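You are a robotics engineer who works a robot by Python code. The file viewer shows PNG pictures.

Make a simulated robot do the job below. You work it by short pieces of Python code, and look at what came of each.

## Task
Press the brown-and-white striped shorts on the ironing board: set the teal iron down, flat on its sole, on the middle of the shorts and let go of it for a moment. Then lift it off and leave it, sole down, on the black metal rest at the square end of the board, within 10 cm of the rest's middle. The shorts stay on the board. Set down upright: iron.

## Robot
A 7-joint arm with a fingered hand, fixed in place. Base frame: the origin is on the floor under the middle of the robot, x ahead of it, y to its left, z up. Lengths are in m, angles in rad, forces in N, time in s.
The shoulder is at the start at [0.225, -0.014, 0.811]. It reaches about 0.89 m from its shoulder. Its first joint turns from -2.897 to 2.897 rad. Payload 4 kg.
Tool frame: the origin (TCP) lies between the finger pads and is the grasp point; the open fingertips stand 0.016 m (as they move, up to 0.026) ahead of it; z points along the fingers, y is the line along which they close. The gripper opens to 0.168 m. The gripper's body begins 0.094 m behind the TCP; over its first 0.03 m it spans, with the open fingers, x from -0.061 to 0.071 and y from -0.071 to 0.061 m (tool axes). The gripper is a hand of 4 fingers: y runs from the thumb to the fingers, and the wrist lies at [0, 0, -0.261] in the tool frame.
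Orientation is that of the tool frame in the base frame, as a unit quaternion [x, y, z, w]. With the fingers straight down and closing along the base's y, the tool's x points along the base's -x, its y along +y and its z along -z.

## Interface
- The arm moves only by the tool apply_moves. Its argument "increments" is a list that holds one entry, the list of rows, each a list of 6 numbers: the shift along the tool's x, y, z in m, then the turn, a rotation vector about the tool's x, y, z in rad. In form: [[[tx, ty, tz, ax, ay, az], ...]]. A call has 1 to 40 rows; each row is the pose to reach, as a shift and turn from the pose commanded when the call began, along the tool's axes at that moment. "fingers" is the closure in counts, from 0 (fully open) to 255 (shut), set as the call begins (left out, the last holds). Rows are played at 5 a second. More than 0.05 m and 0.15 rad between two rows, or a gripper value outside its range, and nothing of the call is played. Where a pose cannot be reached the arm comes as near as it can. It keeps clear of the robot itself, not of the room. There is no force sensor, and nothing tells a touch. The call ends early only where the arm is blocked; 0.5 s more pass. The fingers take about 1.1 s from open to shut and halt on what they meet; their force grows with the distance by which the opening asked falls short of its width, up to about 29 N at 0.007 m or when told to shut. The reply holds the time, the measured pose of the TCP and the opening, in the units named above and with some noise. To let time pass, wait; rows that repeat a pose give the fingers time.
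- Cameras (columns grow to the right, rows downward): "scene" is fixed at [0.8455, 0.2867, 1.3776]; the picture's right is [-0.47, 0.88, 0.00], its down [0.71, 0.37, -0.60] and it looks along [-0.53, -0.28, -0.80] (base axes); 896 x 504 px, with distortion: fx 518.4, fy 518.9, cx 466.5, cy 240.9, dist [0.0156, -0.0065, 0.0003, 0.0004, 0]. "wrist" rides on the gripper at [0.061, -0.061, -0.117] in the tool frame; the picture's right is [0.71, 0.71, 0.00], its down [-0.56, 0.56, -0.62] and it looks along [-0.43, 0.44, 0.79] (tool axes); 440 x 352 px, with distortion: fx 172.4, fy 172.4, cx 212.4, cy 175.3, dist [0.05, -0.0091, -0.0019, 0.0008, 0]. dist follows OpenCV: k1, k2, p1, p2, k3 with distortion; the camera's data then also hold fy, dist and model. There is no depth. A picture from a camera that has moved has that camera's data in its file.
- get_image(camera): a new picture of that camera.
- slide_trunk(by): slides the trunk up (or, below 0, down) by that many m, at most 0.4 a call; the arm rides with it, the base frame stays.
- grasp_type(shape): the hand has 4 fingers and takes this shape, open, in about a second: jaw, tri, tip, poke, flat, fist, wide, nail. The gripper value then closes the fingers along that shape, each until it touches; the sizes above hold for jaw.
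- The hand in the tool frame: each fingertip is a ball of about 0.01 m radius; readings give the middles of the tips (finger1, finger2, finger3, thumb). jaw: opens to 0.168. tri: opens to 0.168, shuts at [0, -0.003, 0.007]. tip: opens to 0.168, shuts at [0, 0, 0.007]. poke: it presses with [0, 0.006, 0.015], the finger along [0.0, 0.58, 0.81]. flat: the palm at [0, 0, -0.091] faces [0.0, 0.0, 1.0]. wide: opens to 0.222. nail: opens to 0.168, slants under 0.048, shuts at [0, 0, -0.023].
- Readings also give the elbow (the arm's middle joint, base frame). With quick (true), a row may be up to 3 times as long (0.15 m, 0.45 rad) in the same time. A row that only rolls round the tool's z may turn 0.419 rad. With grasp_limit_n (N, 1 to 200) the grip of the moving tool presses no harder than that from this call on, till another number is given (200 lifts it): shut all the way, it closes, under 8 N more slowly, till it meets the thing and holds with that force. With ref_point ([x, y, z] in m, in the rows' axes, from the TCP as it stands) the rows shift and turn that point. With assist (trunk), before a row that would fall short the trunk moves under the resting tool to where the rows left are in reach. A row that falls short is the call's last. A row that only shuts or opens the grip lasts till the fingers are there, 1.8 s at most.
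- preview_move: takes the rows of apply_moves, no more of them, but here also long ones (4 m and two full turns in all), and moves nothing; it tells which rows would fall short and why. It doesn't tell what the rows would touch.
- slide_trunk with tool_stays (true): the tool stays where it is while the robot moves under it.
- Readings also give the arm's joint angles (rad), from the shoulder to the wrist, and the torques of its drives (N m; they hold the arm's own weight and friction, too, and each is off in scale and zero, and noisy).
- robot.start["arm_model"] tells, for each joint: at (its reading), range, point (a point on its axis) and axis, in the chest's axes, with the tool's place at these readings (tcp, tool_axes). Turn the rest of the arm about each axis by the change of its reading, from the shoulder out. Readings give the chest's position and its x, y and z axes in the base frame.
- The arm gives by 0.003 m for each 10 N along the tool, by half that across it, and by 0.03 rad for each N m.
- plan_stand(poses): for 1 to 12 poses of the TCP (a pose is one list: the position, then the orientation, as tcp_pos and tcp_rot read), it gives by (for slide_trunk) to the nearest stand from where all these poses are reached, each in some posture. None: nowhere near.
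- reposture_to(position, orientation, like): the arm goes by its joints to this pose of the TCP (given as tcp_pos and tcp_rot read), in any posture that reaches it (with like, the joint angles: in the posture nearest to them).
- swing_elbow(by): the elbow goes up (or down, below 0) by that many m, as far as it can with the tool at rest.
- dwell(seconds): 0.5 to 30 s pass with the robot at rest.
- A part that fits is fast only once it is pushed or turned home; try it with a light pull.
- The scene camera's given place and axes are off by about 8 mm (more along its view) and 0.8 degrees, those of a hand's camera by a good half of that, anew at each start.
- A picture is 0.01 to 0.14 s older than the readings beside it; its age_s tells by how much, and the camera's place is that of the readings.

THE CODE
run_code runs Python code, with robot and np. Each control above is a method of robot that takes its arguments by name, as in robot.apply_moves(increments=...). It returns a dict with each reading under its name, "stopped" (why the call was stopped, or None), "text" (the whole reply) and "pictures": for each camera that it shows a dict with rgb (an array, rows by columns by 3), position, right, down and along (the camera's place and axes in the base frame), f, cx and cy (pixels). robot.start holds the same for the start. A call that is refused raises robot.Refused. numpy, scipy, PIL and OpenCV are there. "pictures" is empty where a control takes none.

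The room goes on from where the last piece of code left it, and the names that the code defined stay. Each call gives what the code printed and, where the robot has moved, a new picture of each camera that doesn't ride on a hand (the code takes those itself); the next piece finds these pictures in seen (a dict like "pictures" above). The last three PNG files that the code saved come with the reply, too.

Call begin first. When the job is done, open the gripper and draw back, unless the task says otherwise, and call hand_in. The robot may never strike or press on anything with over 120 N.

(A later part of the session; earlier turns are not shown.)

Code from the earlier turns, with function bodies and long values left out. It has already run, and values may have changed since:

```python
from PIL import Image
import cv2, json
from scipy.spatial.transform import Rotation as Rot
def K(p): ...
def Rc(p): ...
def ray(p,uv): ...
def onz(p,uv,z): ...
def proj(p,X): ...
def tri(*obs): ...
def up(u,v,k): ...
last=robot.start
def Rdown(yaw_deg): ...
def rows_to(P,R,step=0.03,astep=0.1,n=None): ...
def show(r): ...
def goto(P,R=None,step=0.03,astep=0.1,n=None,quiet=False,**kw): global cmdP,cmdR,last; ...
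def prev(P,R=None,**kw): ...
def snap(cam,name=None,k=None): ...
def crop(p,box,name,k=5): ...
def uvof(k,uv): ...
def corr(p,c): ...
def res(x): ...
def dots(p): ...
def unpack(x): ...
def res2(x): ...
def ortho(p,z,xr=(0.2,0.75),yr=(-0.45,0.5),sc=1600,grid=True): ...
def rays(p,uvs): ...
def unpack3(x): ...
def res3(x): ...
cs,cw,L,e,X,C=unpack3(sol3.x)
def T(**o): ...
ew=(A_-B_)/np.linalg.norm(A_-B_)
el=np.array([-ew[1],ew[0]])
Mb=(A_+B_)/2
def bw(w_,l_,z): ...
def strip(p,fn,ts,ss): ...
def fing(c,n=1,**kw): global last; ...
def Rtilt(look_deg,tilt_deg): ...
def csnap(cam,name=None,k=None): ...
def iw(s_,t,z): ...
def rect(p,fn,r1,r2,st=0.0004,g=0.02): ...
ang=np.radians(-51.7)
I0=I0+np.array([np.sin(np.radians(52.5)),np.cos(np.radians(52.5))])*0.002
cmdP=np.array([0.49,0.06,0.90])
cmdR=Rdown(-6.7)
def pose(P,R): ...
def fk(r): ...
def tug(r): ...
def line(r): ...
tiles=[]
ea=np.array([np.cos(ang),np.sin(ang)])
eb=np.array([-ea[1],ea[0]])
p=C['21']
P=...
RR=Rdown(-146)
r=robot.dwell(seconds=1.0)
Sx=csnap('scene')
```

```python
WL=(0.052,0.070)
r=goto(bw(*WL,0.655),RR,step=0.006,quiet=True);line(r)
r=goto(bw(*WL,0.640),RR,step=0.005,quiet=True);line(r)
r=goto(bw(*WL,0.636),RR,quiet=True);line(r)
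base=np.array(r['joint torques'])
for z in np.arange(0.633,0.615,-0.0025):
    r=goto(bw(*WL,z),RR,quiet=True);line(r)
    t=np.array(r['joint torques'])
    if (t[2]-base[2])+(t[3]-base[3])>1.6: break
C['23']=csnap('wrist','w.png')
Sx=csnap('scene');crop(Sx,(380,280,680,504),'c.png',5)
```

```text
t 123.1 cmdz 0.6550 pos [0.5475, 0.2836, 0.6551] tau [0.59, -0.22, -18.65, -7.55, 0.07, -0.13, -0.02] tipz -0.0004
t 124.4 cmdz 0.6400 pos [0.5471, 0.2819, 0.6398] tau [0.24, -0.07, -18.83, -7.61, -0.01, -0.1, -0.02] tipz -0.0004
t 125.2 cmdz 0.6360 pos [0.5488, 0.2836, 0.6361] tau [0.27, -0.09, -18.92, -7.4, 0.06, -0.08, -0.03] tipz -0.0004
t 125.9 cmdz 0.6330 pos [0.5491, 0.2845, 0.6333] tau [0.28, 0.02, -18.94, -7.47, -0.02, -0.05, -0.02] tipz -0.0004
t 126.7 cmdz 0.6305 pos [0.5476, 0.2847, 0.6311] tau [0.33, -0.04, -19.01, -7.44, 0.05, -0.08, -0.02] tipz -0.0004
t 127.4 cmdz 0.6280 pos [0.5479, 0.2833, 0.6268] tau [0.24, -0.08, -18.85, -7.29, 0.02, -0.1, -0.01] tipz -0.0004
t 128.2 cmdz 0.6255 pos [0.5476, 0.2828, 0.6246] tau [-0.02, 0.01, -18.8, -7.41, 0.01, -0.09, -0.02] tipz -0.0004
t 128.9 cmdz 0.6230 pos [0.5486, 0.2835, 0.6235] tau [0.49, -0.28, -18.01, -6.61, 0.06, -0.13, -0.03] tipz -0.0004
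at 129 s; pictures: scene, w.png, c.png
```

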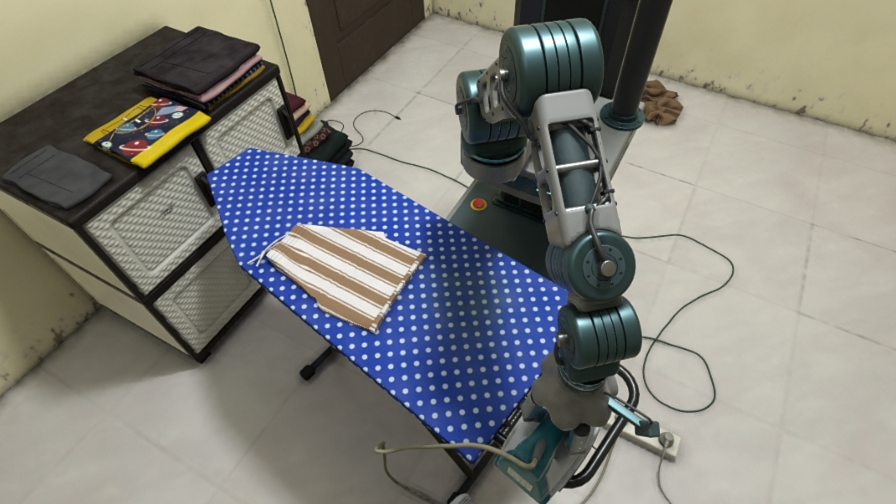

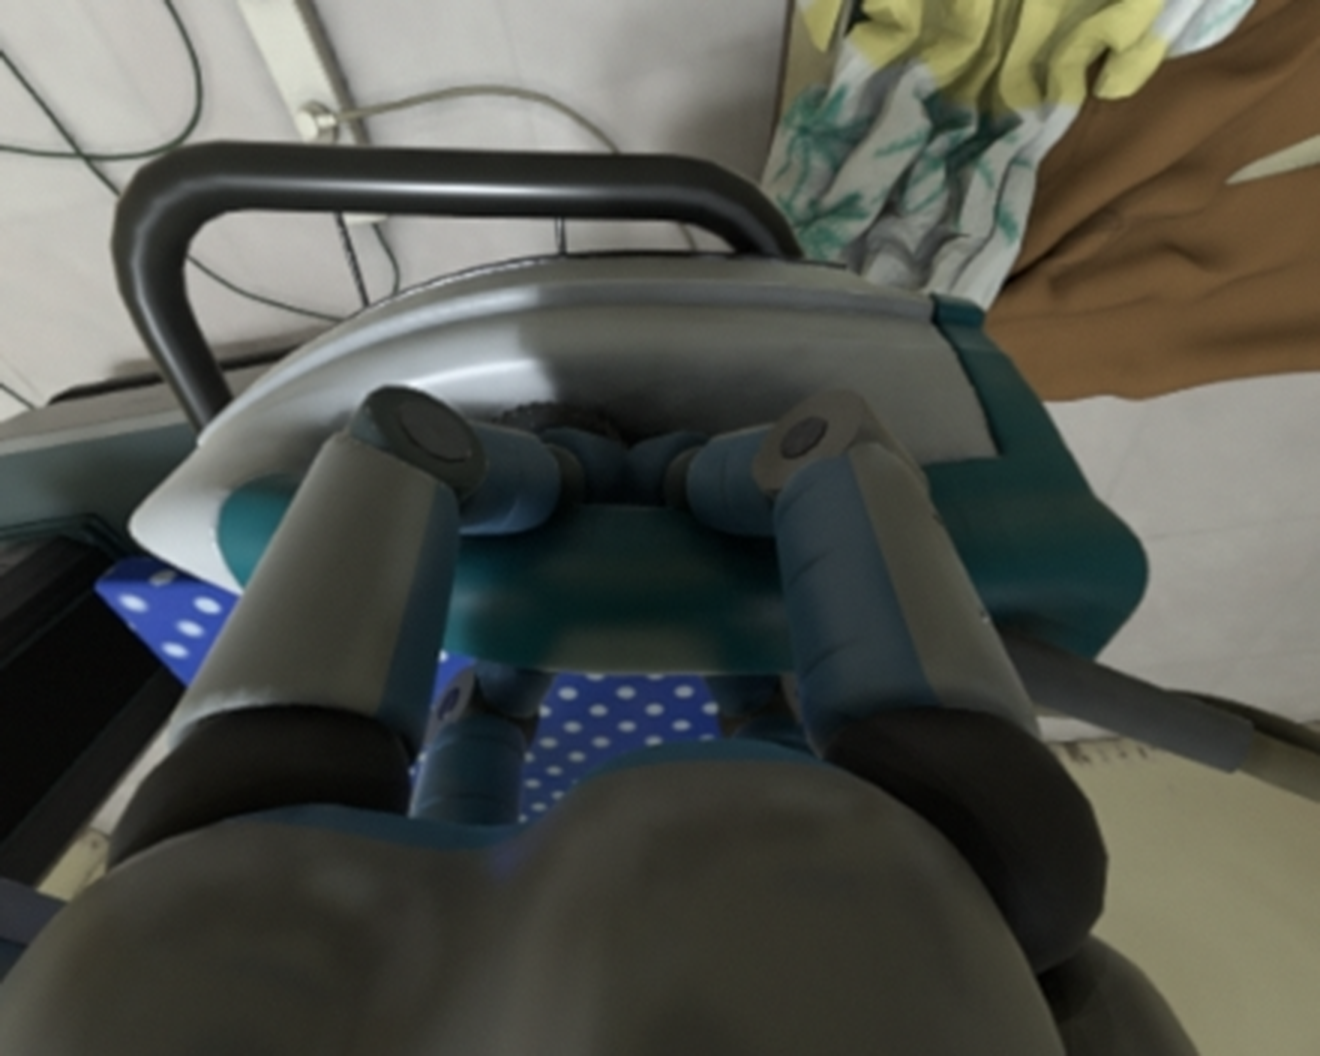

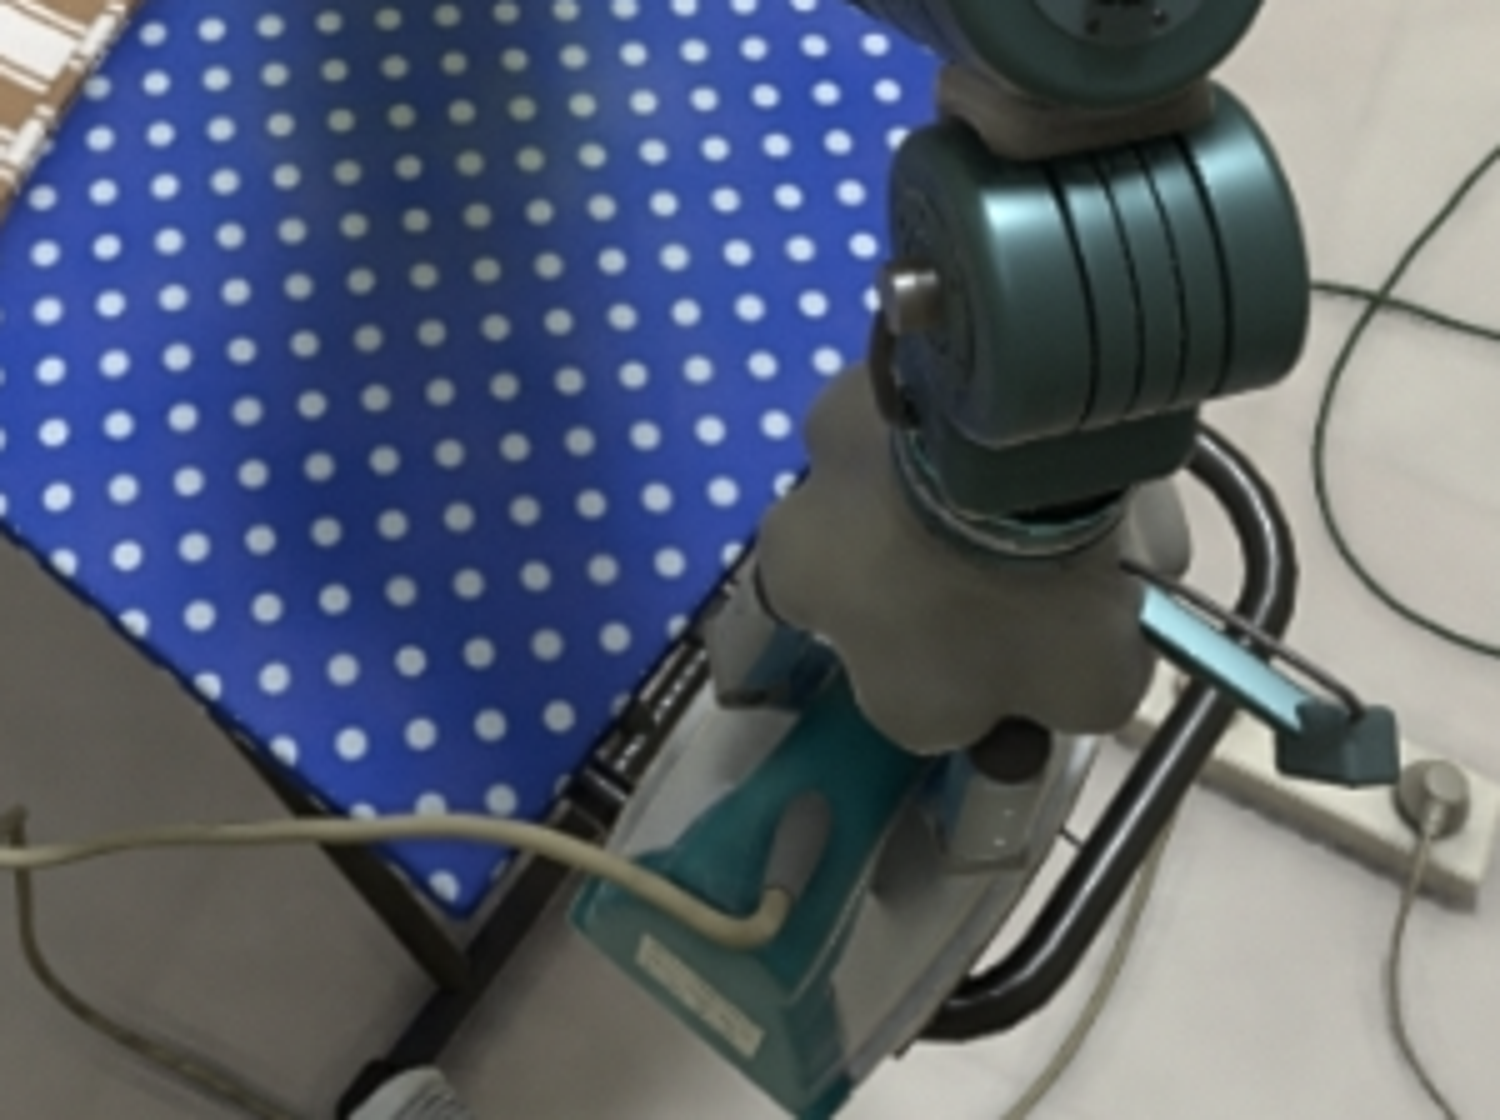

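```python
def track(pa,pb,uvs):
    ga=cv2.cvtColor(cv2.resize(pa['rgb'],None,fx=3,fy=3,interpolation=cv2.INTER_CUBIC),cv2.COLOR_RGB2GRAY)
    gb=cv2.cvtColor(cv2.resize(pb['rgb'],None,fx=3,fy=3,interpolation=cv2.INTER_CUBIC),cv2.COLOR_RGB2GRAY)
    out=[]
    for u,v in uvs:
        m=cv2.matchTemplate(gb[v-60:v+60,u-60:u+60],ga[v-22:v+22,u-22:u+22],cv2.TM_CCOEFF_NORMED)
        _,mx,_,l=cv2.minMaxLoc(m); out.append((l[0]-38,l[1]-38,round(mx,2)))
    return out
F=[(997,455),(935,312),(228,500),(1250,740)]
J,tcp=fk(last);print('per N weight',np.round([-ax@np.cross(tcp-pt,[0,0,-1]) for pt,ax in J],3))
print(track(C['22'],C['23'],F))
for z in (0.6215,0.620,0.6185,0.617,0.6155):
    r=goto(bw(*WL,z),RR,quiet=True);line(r)
    p=csnap('wrist');print('    ',track(C['22'],p,F),r['tcp_rot'])
    t=np.array(r['joint torques'])
    if (t[2]-base[2])>4.2: break
C['24']=csnap('wrist','w.png')
```

```text
per N weight [-0.    -0.    -0.426 -0.236  0.    -0.002 -0.   ]
[(1, 1, 0.99), (2, 0, 0.98), (0, 0, 1.0), (1, 5, 0.98)]
t 129.7 cmdz 0.6215 pos [0.5488, 0.2842, 0.6229] tau [0.77, 0.15, -17.2, -6.58, 0.15, -0.23, -0.02] tipz -0.0004
     [(2, 1, 0.99), (4, -2, 0.97), (0, 0, 1.0), (1, 6, 0.99)] [0.956, 0.293, 0.003, -0.001]
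t 130.4 cmdz 0.6200 pos [0.5476, 0.283, 0.6223] tau [0.19, 0.25, -15.5, -6.52, 0.27, -0.38, -0.06] tipz -0.0009
     [(5, 2, 0.99), (6, -3, 0.98), (1, -1, 1.0), (4, 12, 0.98)] [0.956, 0.293, 0.006, -0.002]
t 131.2 cmdz 0.6185 pos [0.5473, 0.283, 0.622] tau [0.36, 0.25, -15.08, -5.88, 0.3, -0.47, -0.05] tipz -0.0009
     [(6, 4, 1.0), (8, -3, 0.98), (1, -1, 1.0), (5, 15, 0.99)] [0.956, 0.293, 0.007, -0.001]
t 131.9 cmdz 0.6170 pos [0.5472, 0.283, 0.6219] tau [0.43, 0.33, -14.87, -5.84, 0.19, -0.46, -0.01] tipz -0.0009
     [(6, 3, 1.0), (8, -3, 0.98), (1, -1, 1.0), (6, 15, 0.98)] [0.956, 0.294, 0.006, 0.0]
t 132.7 cmdz 0.6155 pos [0.5474, 0.2819, 0.6204] tau [0.62, 0.46, -13.85, -5.46, 0.38, -0.75, -0.01] tipz -0.0009
     [(7, 4, 0.99), (10, -2, 0.97), (2, -3, 1.0), (6, 20, 0.99)] [0.956, 0.294, 0.007, 0.0]
at 133 s; pictures: scene, w.png
```

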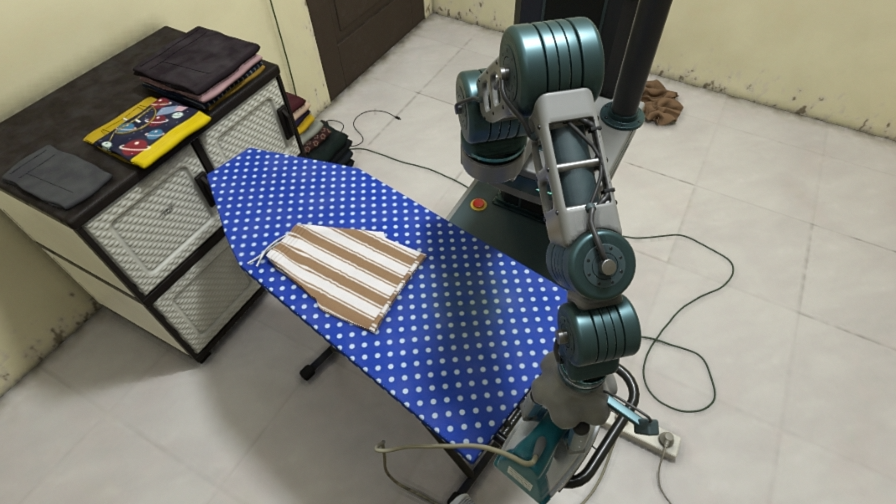

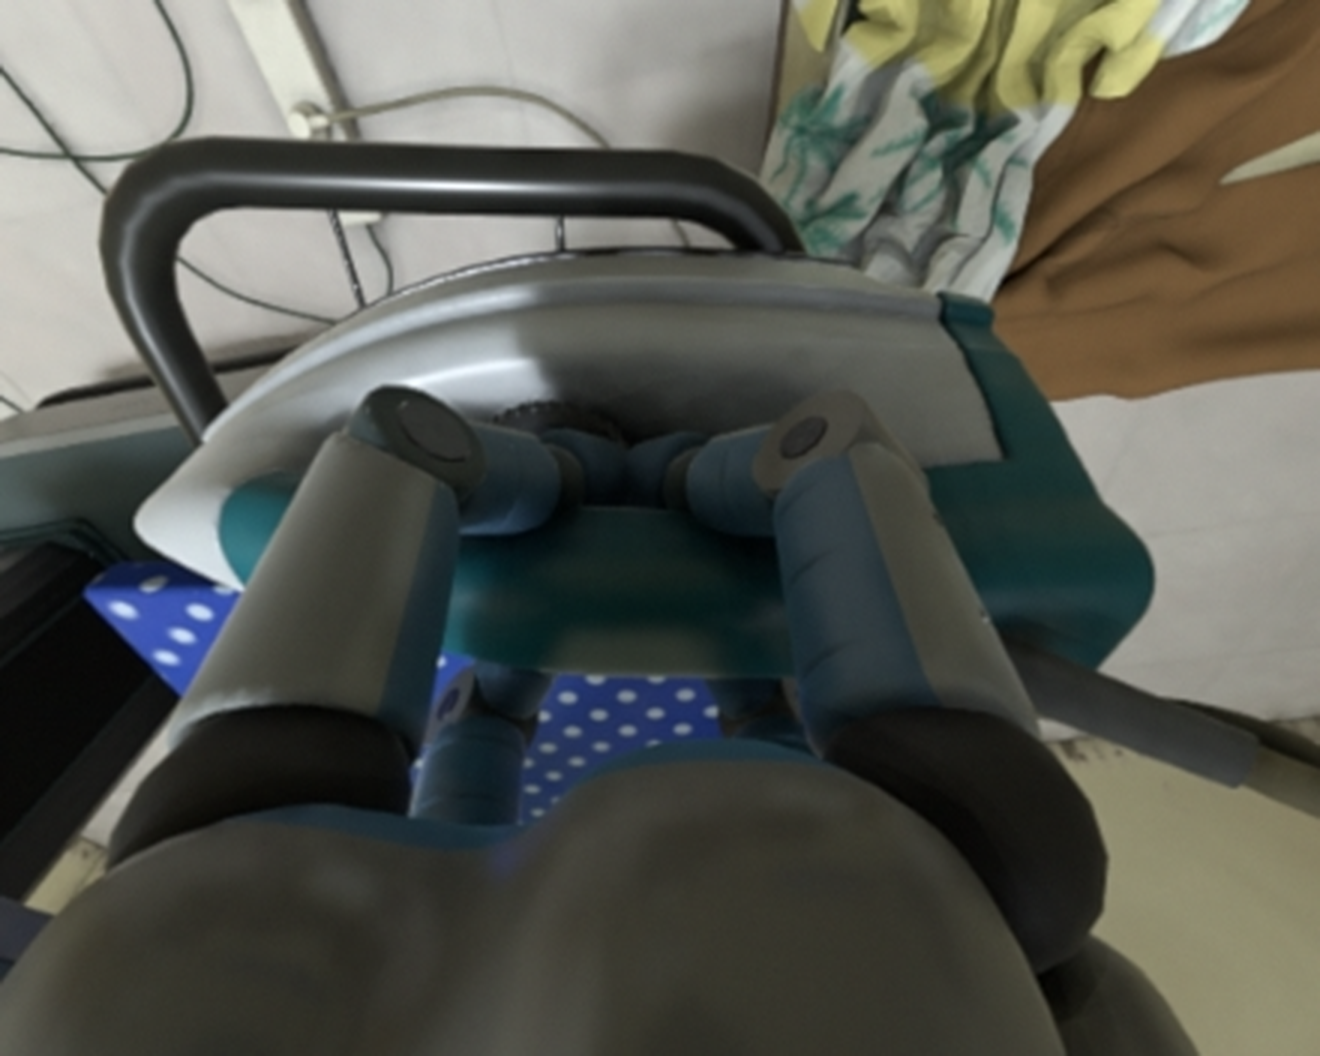

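```python
piv=bw(0.106,0.07,0.555); P0=bw(*WL,0.6235)
def pitched(deg,dz=0):
    Q=Rot.from_rotvec(-np.r_[el,0]*np.radians(deg)); return piv+Q.apply(P0-piv)+[0,0,dz],Q*RR
r=goto(P0+[0,0,0.003],RR,n=2,quiet=True);line(r)
p0=csnap('wrist');print('    ',track(C['22'],p0,F))
for dg in (0,1.5,2.5,3.5,4.5):
    P,R=pitched(dg); r=goto(P,R,n=2,quiet=True);line(r)
    rv=(Rot.from_quat(r['tcp_rot'])*RR.inv()).as_rotvec()
    p=csnap('wrist');print('    ',dg,'hand pitch %.1f'%np.degrees(-rv[:2]@el),track(C['22'],p,F))
    t=np.array(r['joint torques'])
    if (t[2]-base[2])>4.2: break
C['25']=csnap('wrist','w.png')
```

```text
t 133.6 cmdz 0.6265 pos [0.5485, 0.284, 0.6278] tau [-0.3, 0.36, -18.61, -7.74, -0.09, -0.05, -0.02] tipz -0.0009
     [(4, 1, 1.0), (5, -3, 0.98), (0, 0, 1.0), (4, 9, 0.98)]
t 134.7 cmdz 0.6235 pos [0.5489, 0.2837, 0.6225] tau [0.4, -0.14, -18.78, -7.29, 0.06, -0.07, -0.01] tipz -0.0009
     0 hand pitch 0.0 [(4, 0, 0.99), (5, -4, 0.98), (0, 0, 1.0), (4, 8, 0.98)]
t 135.6 cmdz 0.6221 pos [0.546, 0.2826, 0.6216] tau [0.66, 0.14, -17.93, -7.03, 0.08, 0.01, -0.03] tipz -0.0009
     1.5 hand pitch 1.4 [(5, 1, 0.99), (6, -4, 0.98), (1, -1, 1.0), (3, 10, 0.99)]
t 136.6 cmdz 0.6211 pos [0.5476, 0.2854, 0.6209] tau [0.17, 0.04, -18.29, -7.15, 0.07, -0.17, -0.05] tipz -0.0009
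     2.5 hand pitch 2.5 [(4, 1, 0.99), (6, -4, 0.98), (0, 0, 1.0), (2, 9, 0.99)]
t 137.5 cmdz 0.6201 pos [0.5431, 0.2851, 0.6196] tau [0.6, -0.09, -17.97, -6.9, 0.18, -0.38, -0.06] tipz -0.0009
     3.5 hand pitch 3.5 [(5, 2, 1.0), (6, -4, 0.98), (0, -1, 1.0), (4, 11, 0.97)]
t 138.7 cmdz 0.6191 pos [0.5418, 0.2815, 0.6199] tau [0.3, -0.51, -17.1, -6.11, 0.33, -0.18, -0.06] tipz -0.0009
     4.5 hand pitch 4.1 [(3, 0, 1.0), (4, -4, 0.98), (-1, 0, 1.0), (2, 10, 0.95)]
at 139 s; pictures: scene, w.png
```

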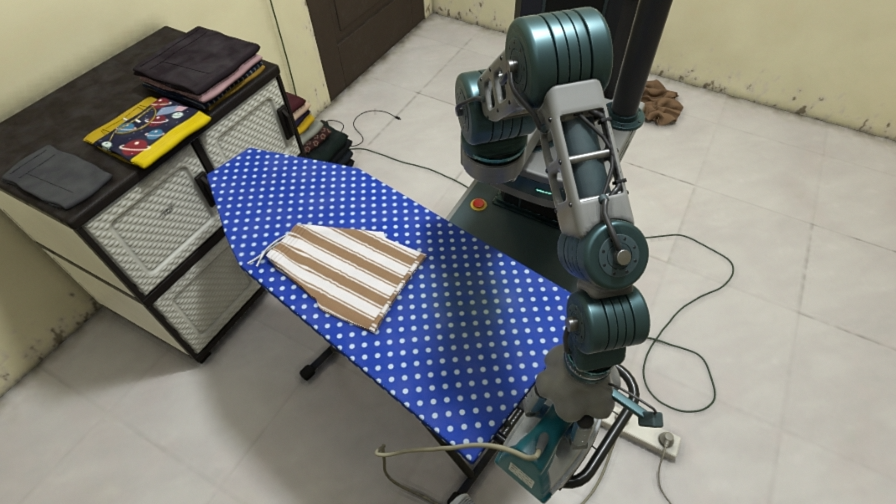

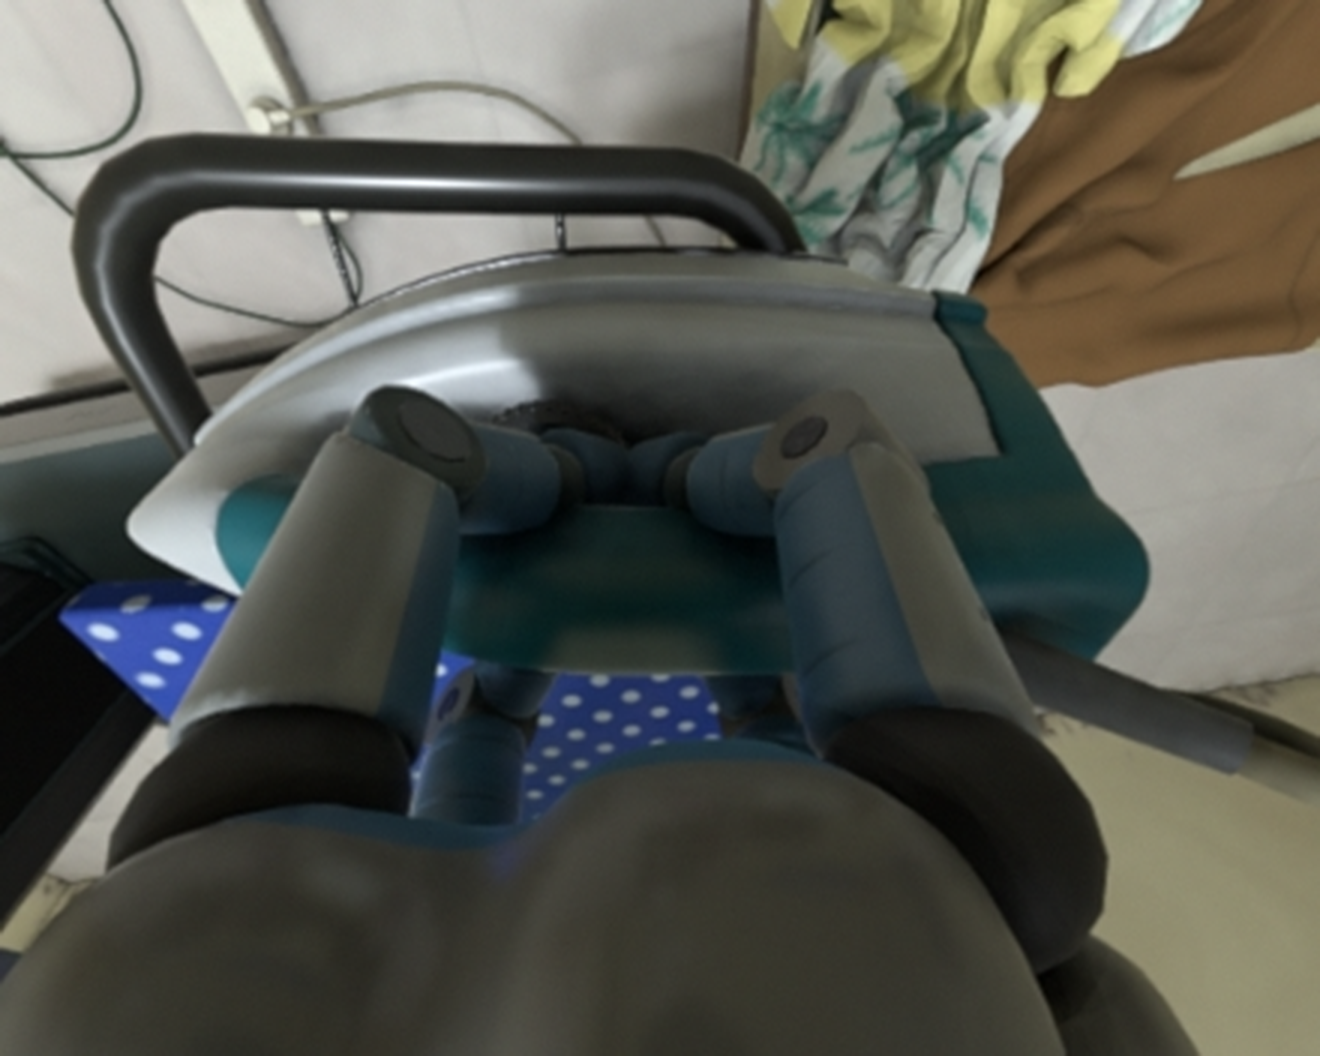

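```python
for dg,dz in ((4.2,-0.0015),(4.2,-0.003)):
    P,R=pitched(dg,dz); r=goto(P,R,n=2,quiet=True);line(r)
    rv=(Rot.from_quat(r['tcp_rot'])*RR.inv()).as_rotvec()
    p=csnap('wrist');print('    ',dg,'hand pitch %.1f roll %.1f'%(np.degrees(-rv[:2]@el),np.degrees(rv[:2]@ew)),track(C['22'],p,F))
    t=np.array(r['joint torques'])
    if (t[2]-base[2])>4.2: break
C['26']=csnap('wrist','w.png')
```

```text
t 139.7 cmdz 0.6179 pos [0.544, 0.2844, 0.6187] tau [-0.07, -0.34, -16.59, -6.68, 0.03, -0.6, -0.02] tipz -0.0009
     4.2 hand pitch 4.1 roll -0.1 [(3, 0, 1.0), (3, -5, 0.98), (-1, 1, 1.0), (2, 6, 0.97)]
t 140.6 cmdz 0.6164 pos [0.544, 0.2843, 0.6186] tau [-0.15, 0.01, -14.93, -6.52, 0.32, -1.09, -0.01] tipz -0.0009
     4.2 hand pitch 3.8 roll 0.1 [(3, 0, 1.0), (4, -5, 0.98), (-1, 1, 1.0), (1, 7, 0.97)]
at 141 s; pictures: scene, w.png
```

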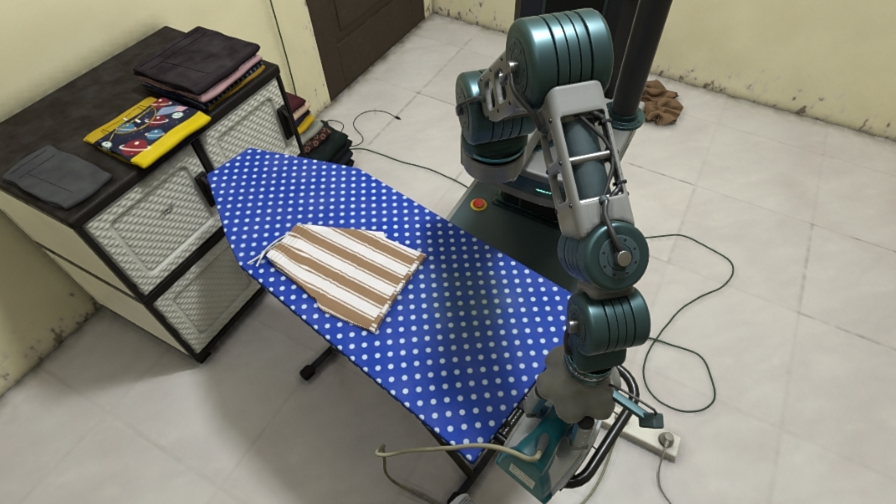

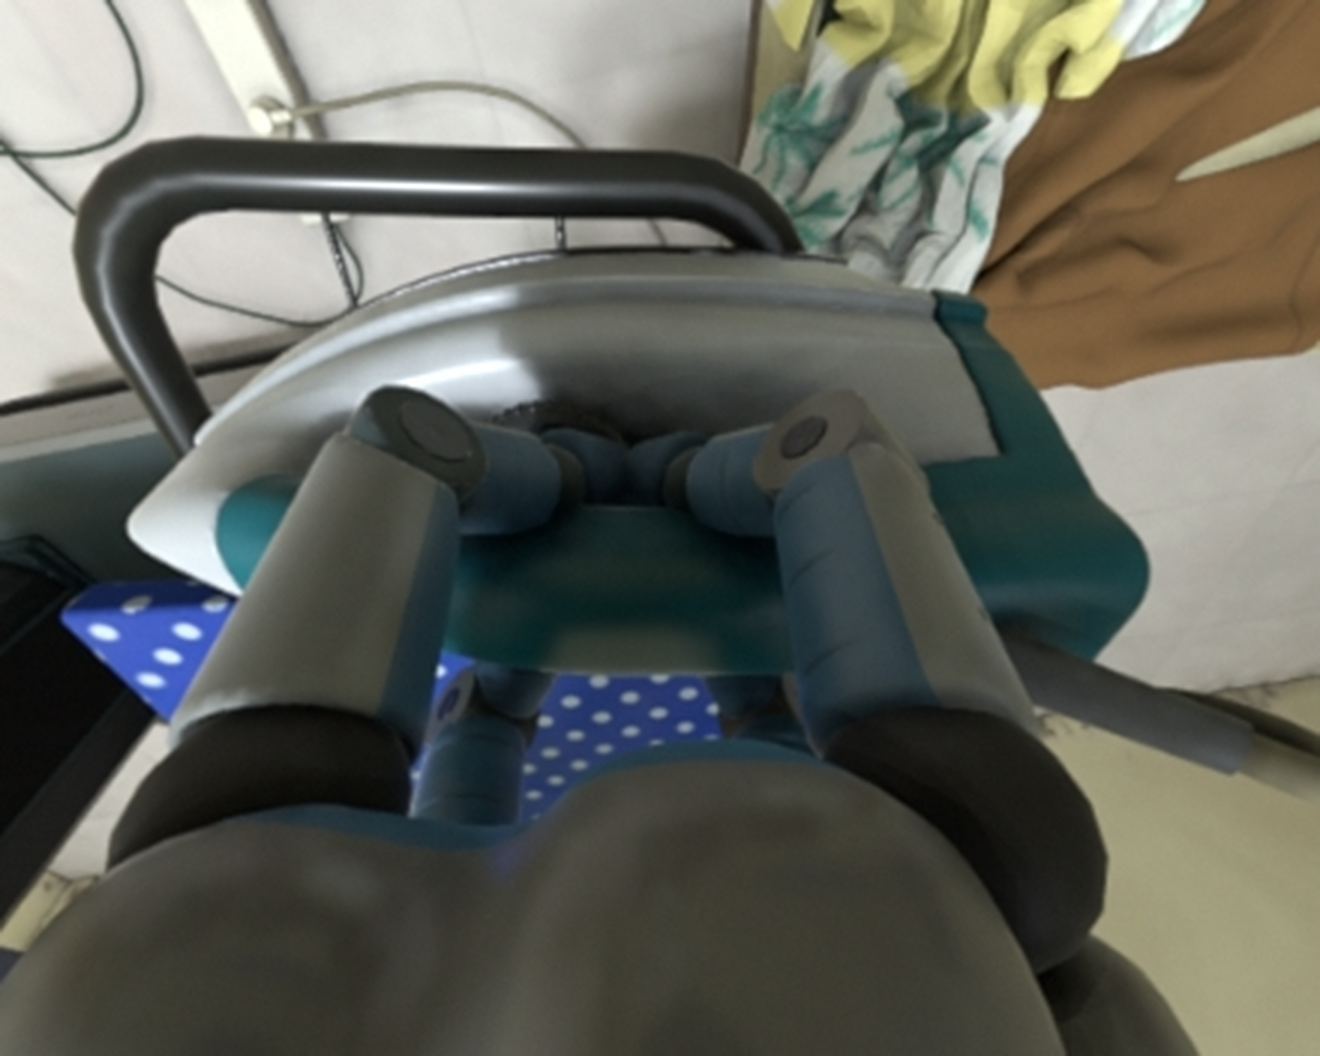

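```python
P,R=pitched(3.8,0.0015); r=goto(P,R,n=2,quiet=True);line(r)
P,R=pitched(3.8,0.009); r=goto(P,R,n=3,fingers=170,quiet=True);line(r);print(r['fingertips'],r['width'])
pa=csnap('wrist')
r=robot.dwell(seconds=2.0);line(r);print(r['fingertips'],r['width'])
C['27']=csnap('wrist','w.png')
Sx=csnap('scene');crop(Sx,(380,280,680,504),'c.png',5)
```

```text
t 141.6 cmdz 0.6213 pos [0.5448, 0.2847, 0.6209] tau [-0.33, -0.19, -18.23, -7.68, 0.3, -0.25, -0.05] tipz -0.0009
t 142.7 cmdz 0.6288 pos [0.5451, 0.2846, 0.6294] tau [-0.32, 0.46, -14.46, -5.67, 0.24, -0.07, -0.08] tipz 0.0059
[[0.039, 0.0003, 0.0062], [-0.0002, 0.0395, 0.0062], [-0.0393, 0.0004, 0.0055], [0.0005, -0.0396, 0.0056]] 0.0601
t 144.7 cmdz 0.6288 pos [0.5451, 0.2845, 0.6291] tau [0.1, 0.11, -14.86, -5.57, 0.14, -0.14, -0.06] tipz 0.0069
[[0.038, 0.0003, 0.0069], [0.0001, 0.0364, 0.0075], [-0.0373, -0.0005, 0.007], [-0.0002, -0.0371, 0.0062]] 0.0561
at 145 s; pictures: scene, w.png, c.png
```

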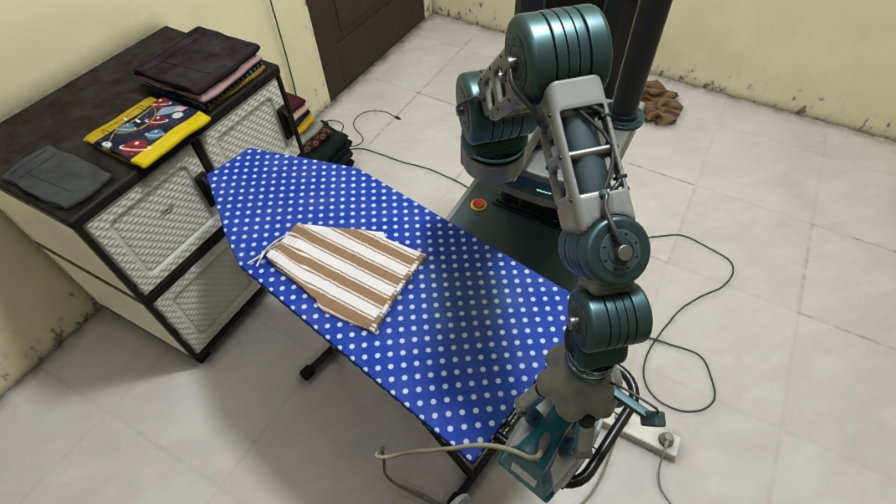

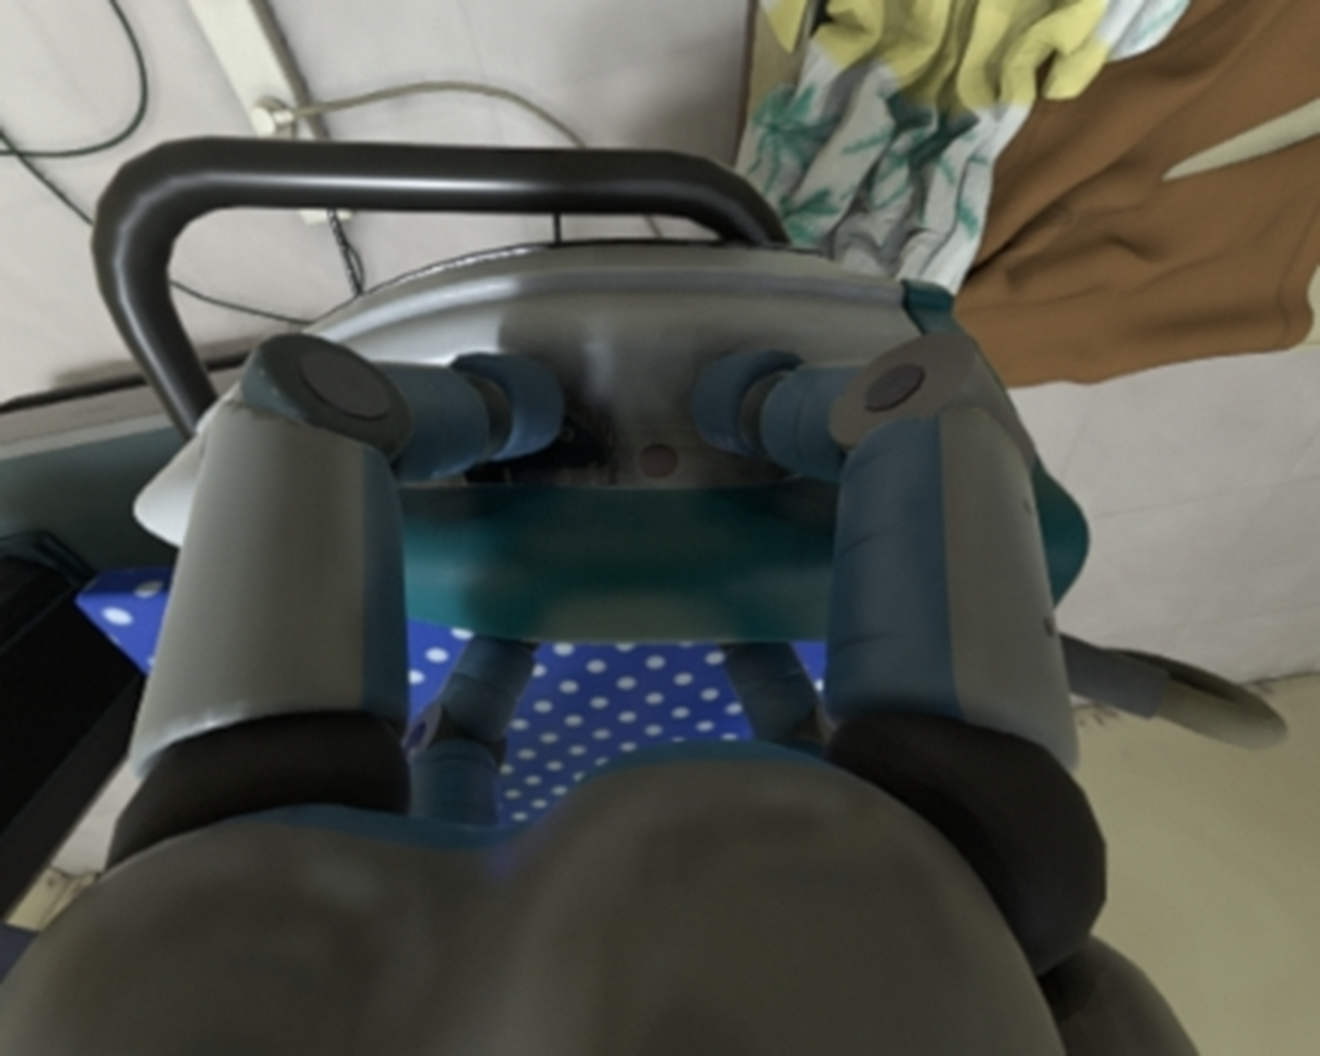

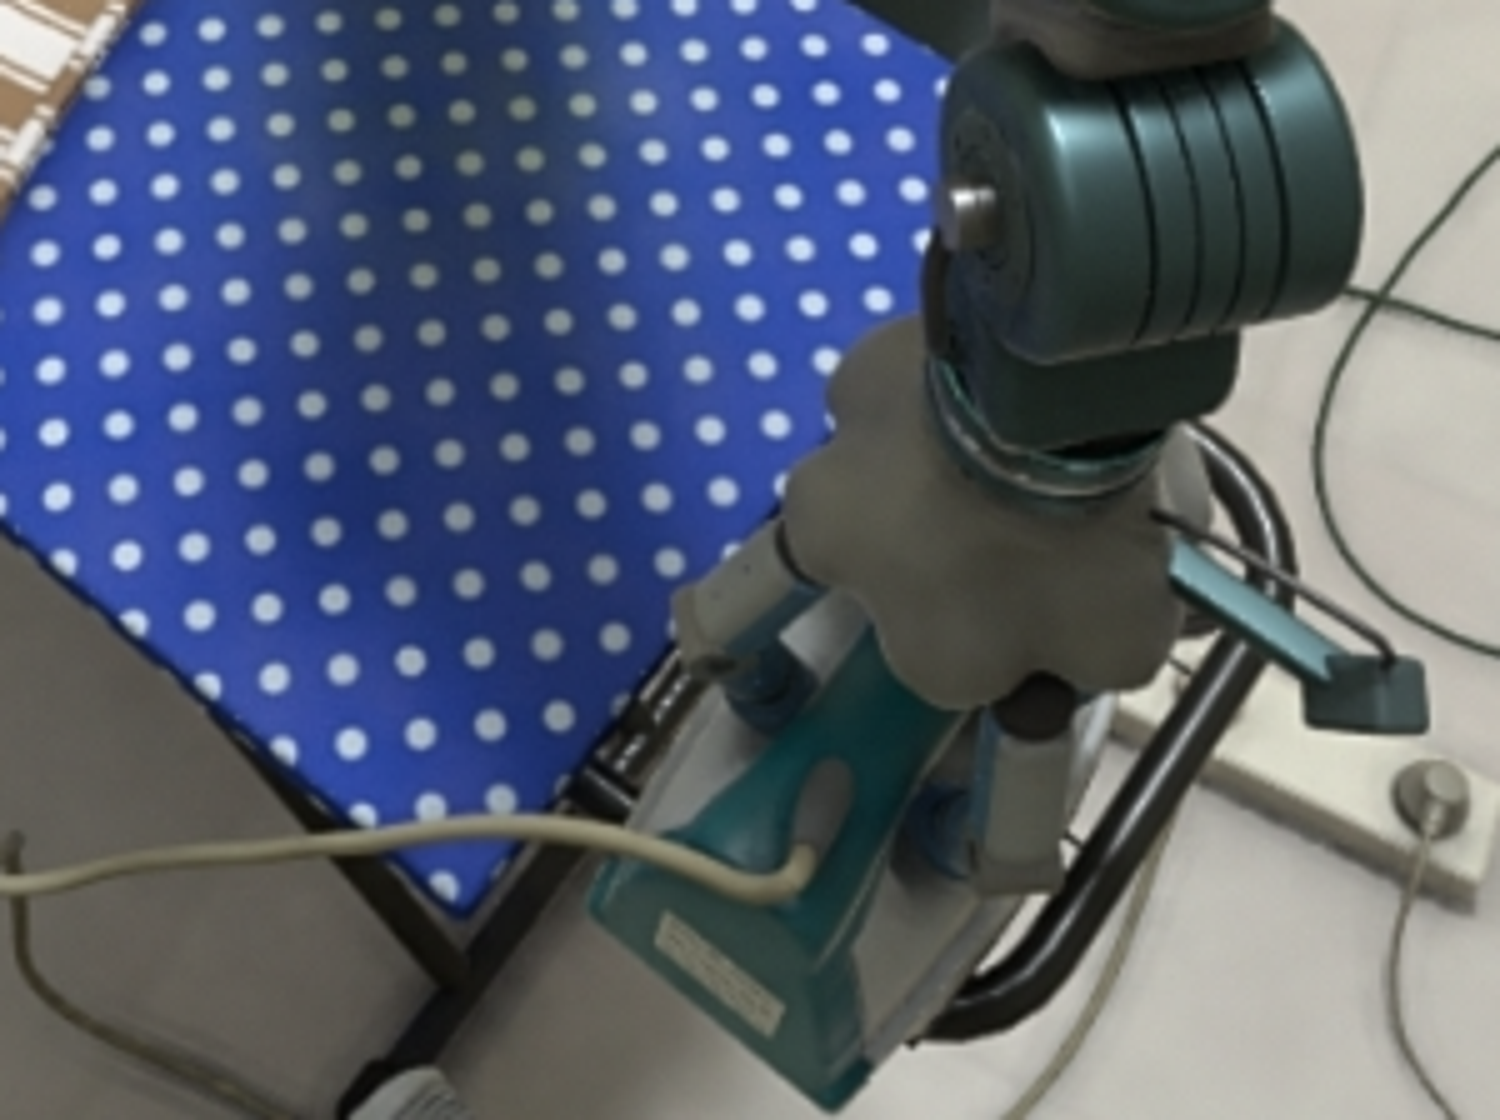

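```python
r=robot.dwell(seconds=4.0);line(r)
pb=csnap('wrist'); tk=track(C['27'],pb,[(905,295),(658,461),(145,510),(1160,700)]);print(tk)
if max(max(abs(a_),abs(b_)) for a_,b_,_ in tk[:3])<=3:
    r=fing(110,3)
    zt=-cmdR.apply([0,0,1])
    r=goto(cmdP+zt*0.08,step=0.012,quiet=True);line(r)
    r=goto(np.r_[cmdP[:2],0.80],RR,step=0.025,quiet=True);line(r)
    r=fing(0,3)
    C['28']=csnap('wrist','w.png')
    r=goto([0.47,0.12,0.88],Rdown(-60),step=0.025);
    C['29']=csnap('wrist','w2.png')
Sf1=csnap('scene');crop(Sf1,(380,280,680,504),'c.png',5)
```

```text
t 148.7 cmdz 0.6288 pos [0.5451, 0.2845, 0.6292] tau [0.28, 0.0, -14.87, -5.43, 0.16, -0.14, -0.04] tipz 0.0069
[(0, 0, 1.0), (0, 0, 0.99), (0, 0, 1.0), (0, 0, 1.0)]
cmd 110 w 0.0946 [[0.0572, 0.0002, 0.0068], [0.0002, 0.0576, 0.0063], [-0.0577, 0.0001, 0.0081], [-0.0007, -0.0567, 0.0061]] None
t 151.7 cmdz 0.7086 pos [0.539, 0.2836, 0.708] tau [-0.19, 0.46, -13.62, -6.33, 0.23, -0.07, -0.08] tipz 0.0068
t 152.9 cmdz 0.8000 pos [0.5396, 0.2858, 0.7977] tau [-0.08, 0.08, -13.24, -6.95, 0.08, -0.12, -0.09] tipz 0.0068
cmd 0 w 0.1675 [[0.0941, -0.0003, 0.0065], [0.0, 0.0922, 0.006], [-0.0925, -0.0001, 0.0061], [0.0005, -0.094, 0.007]] None
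t 158.0 stopped None pos [0.4704 0.1204 0.8794] rot [ 0.5    0.866  0.004 -0.002] w 0.1675
  q [0.333, -0.923, -0.068, 1.737, -0.04, 1.468, 0.106] tau [-0.08, 0.29, -8.22, -7.04, 0.15, 0.04, -0.01]
at 158 s; pictures: scene, w.png, w2.png, c.png
```

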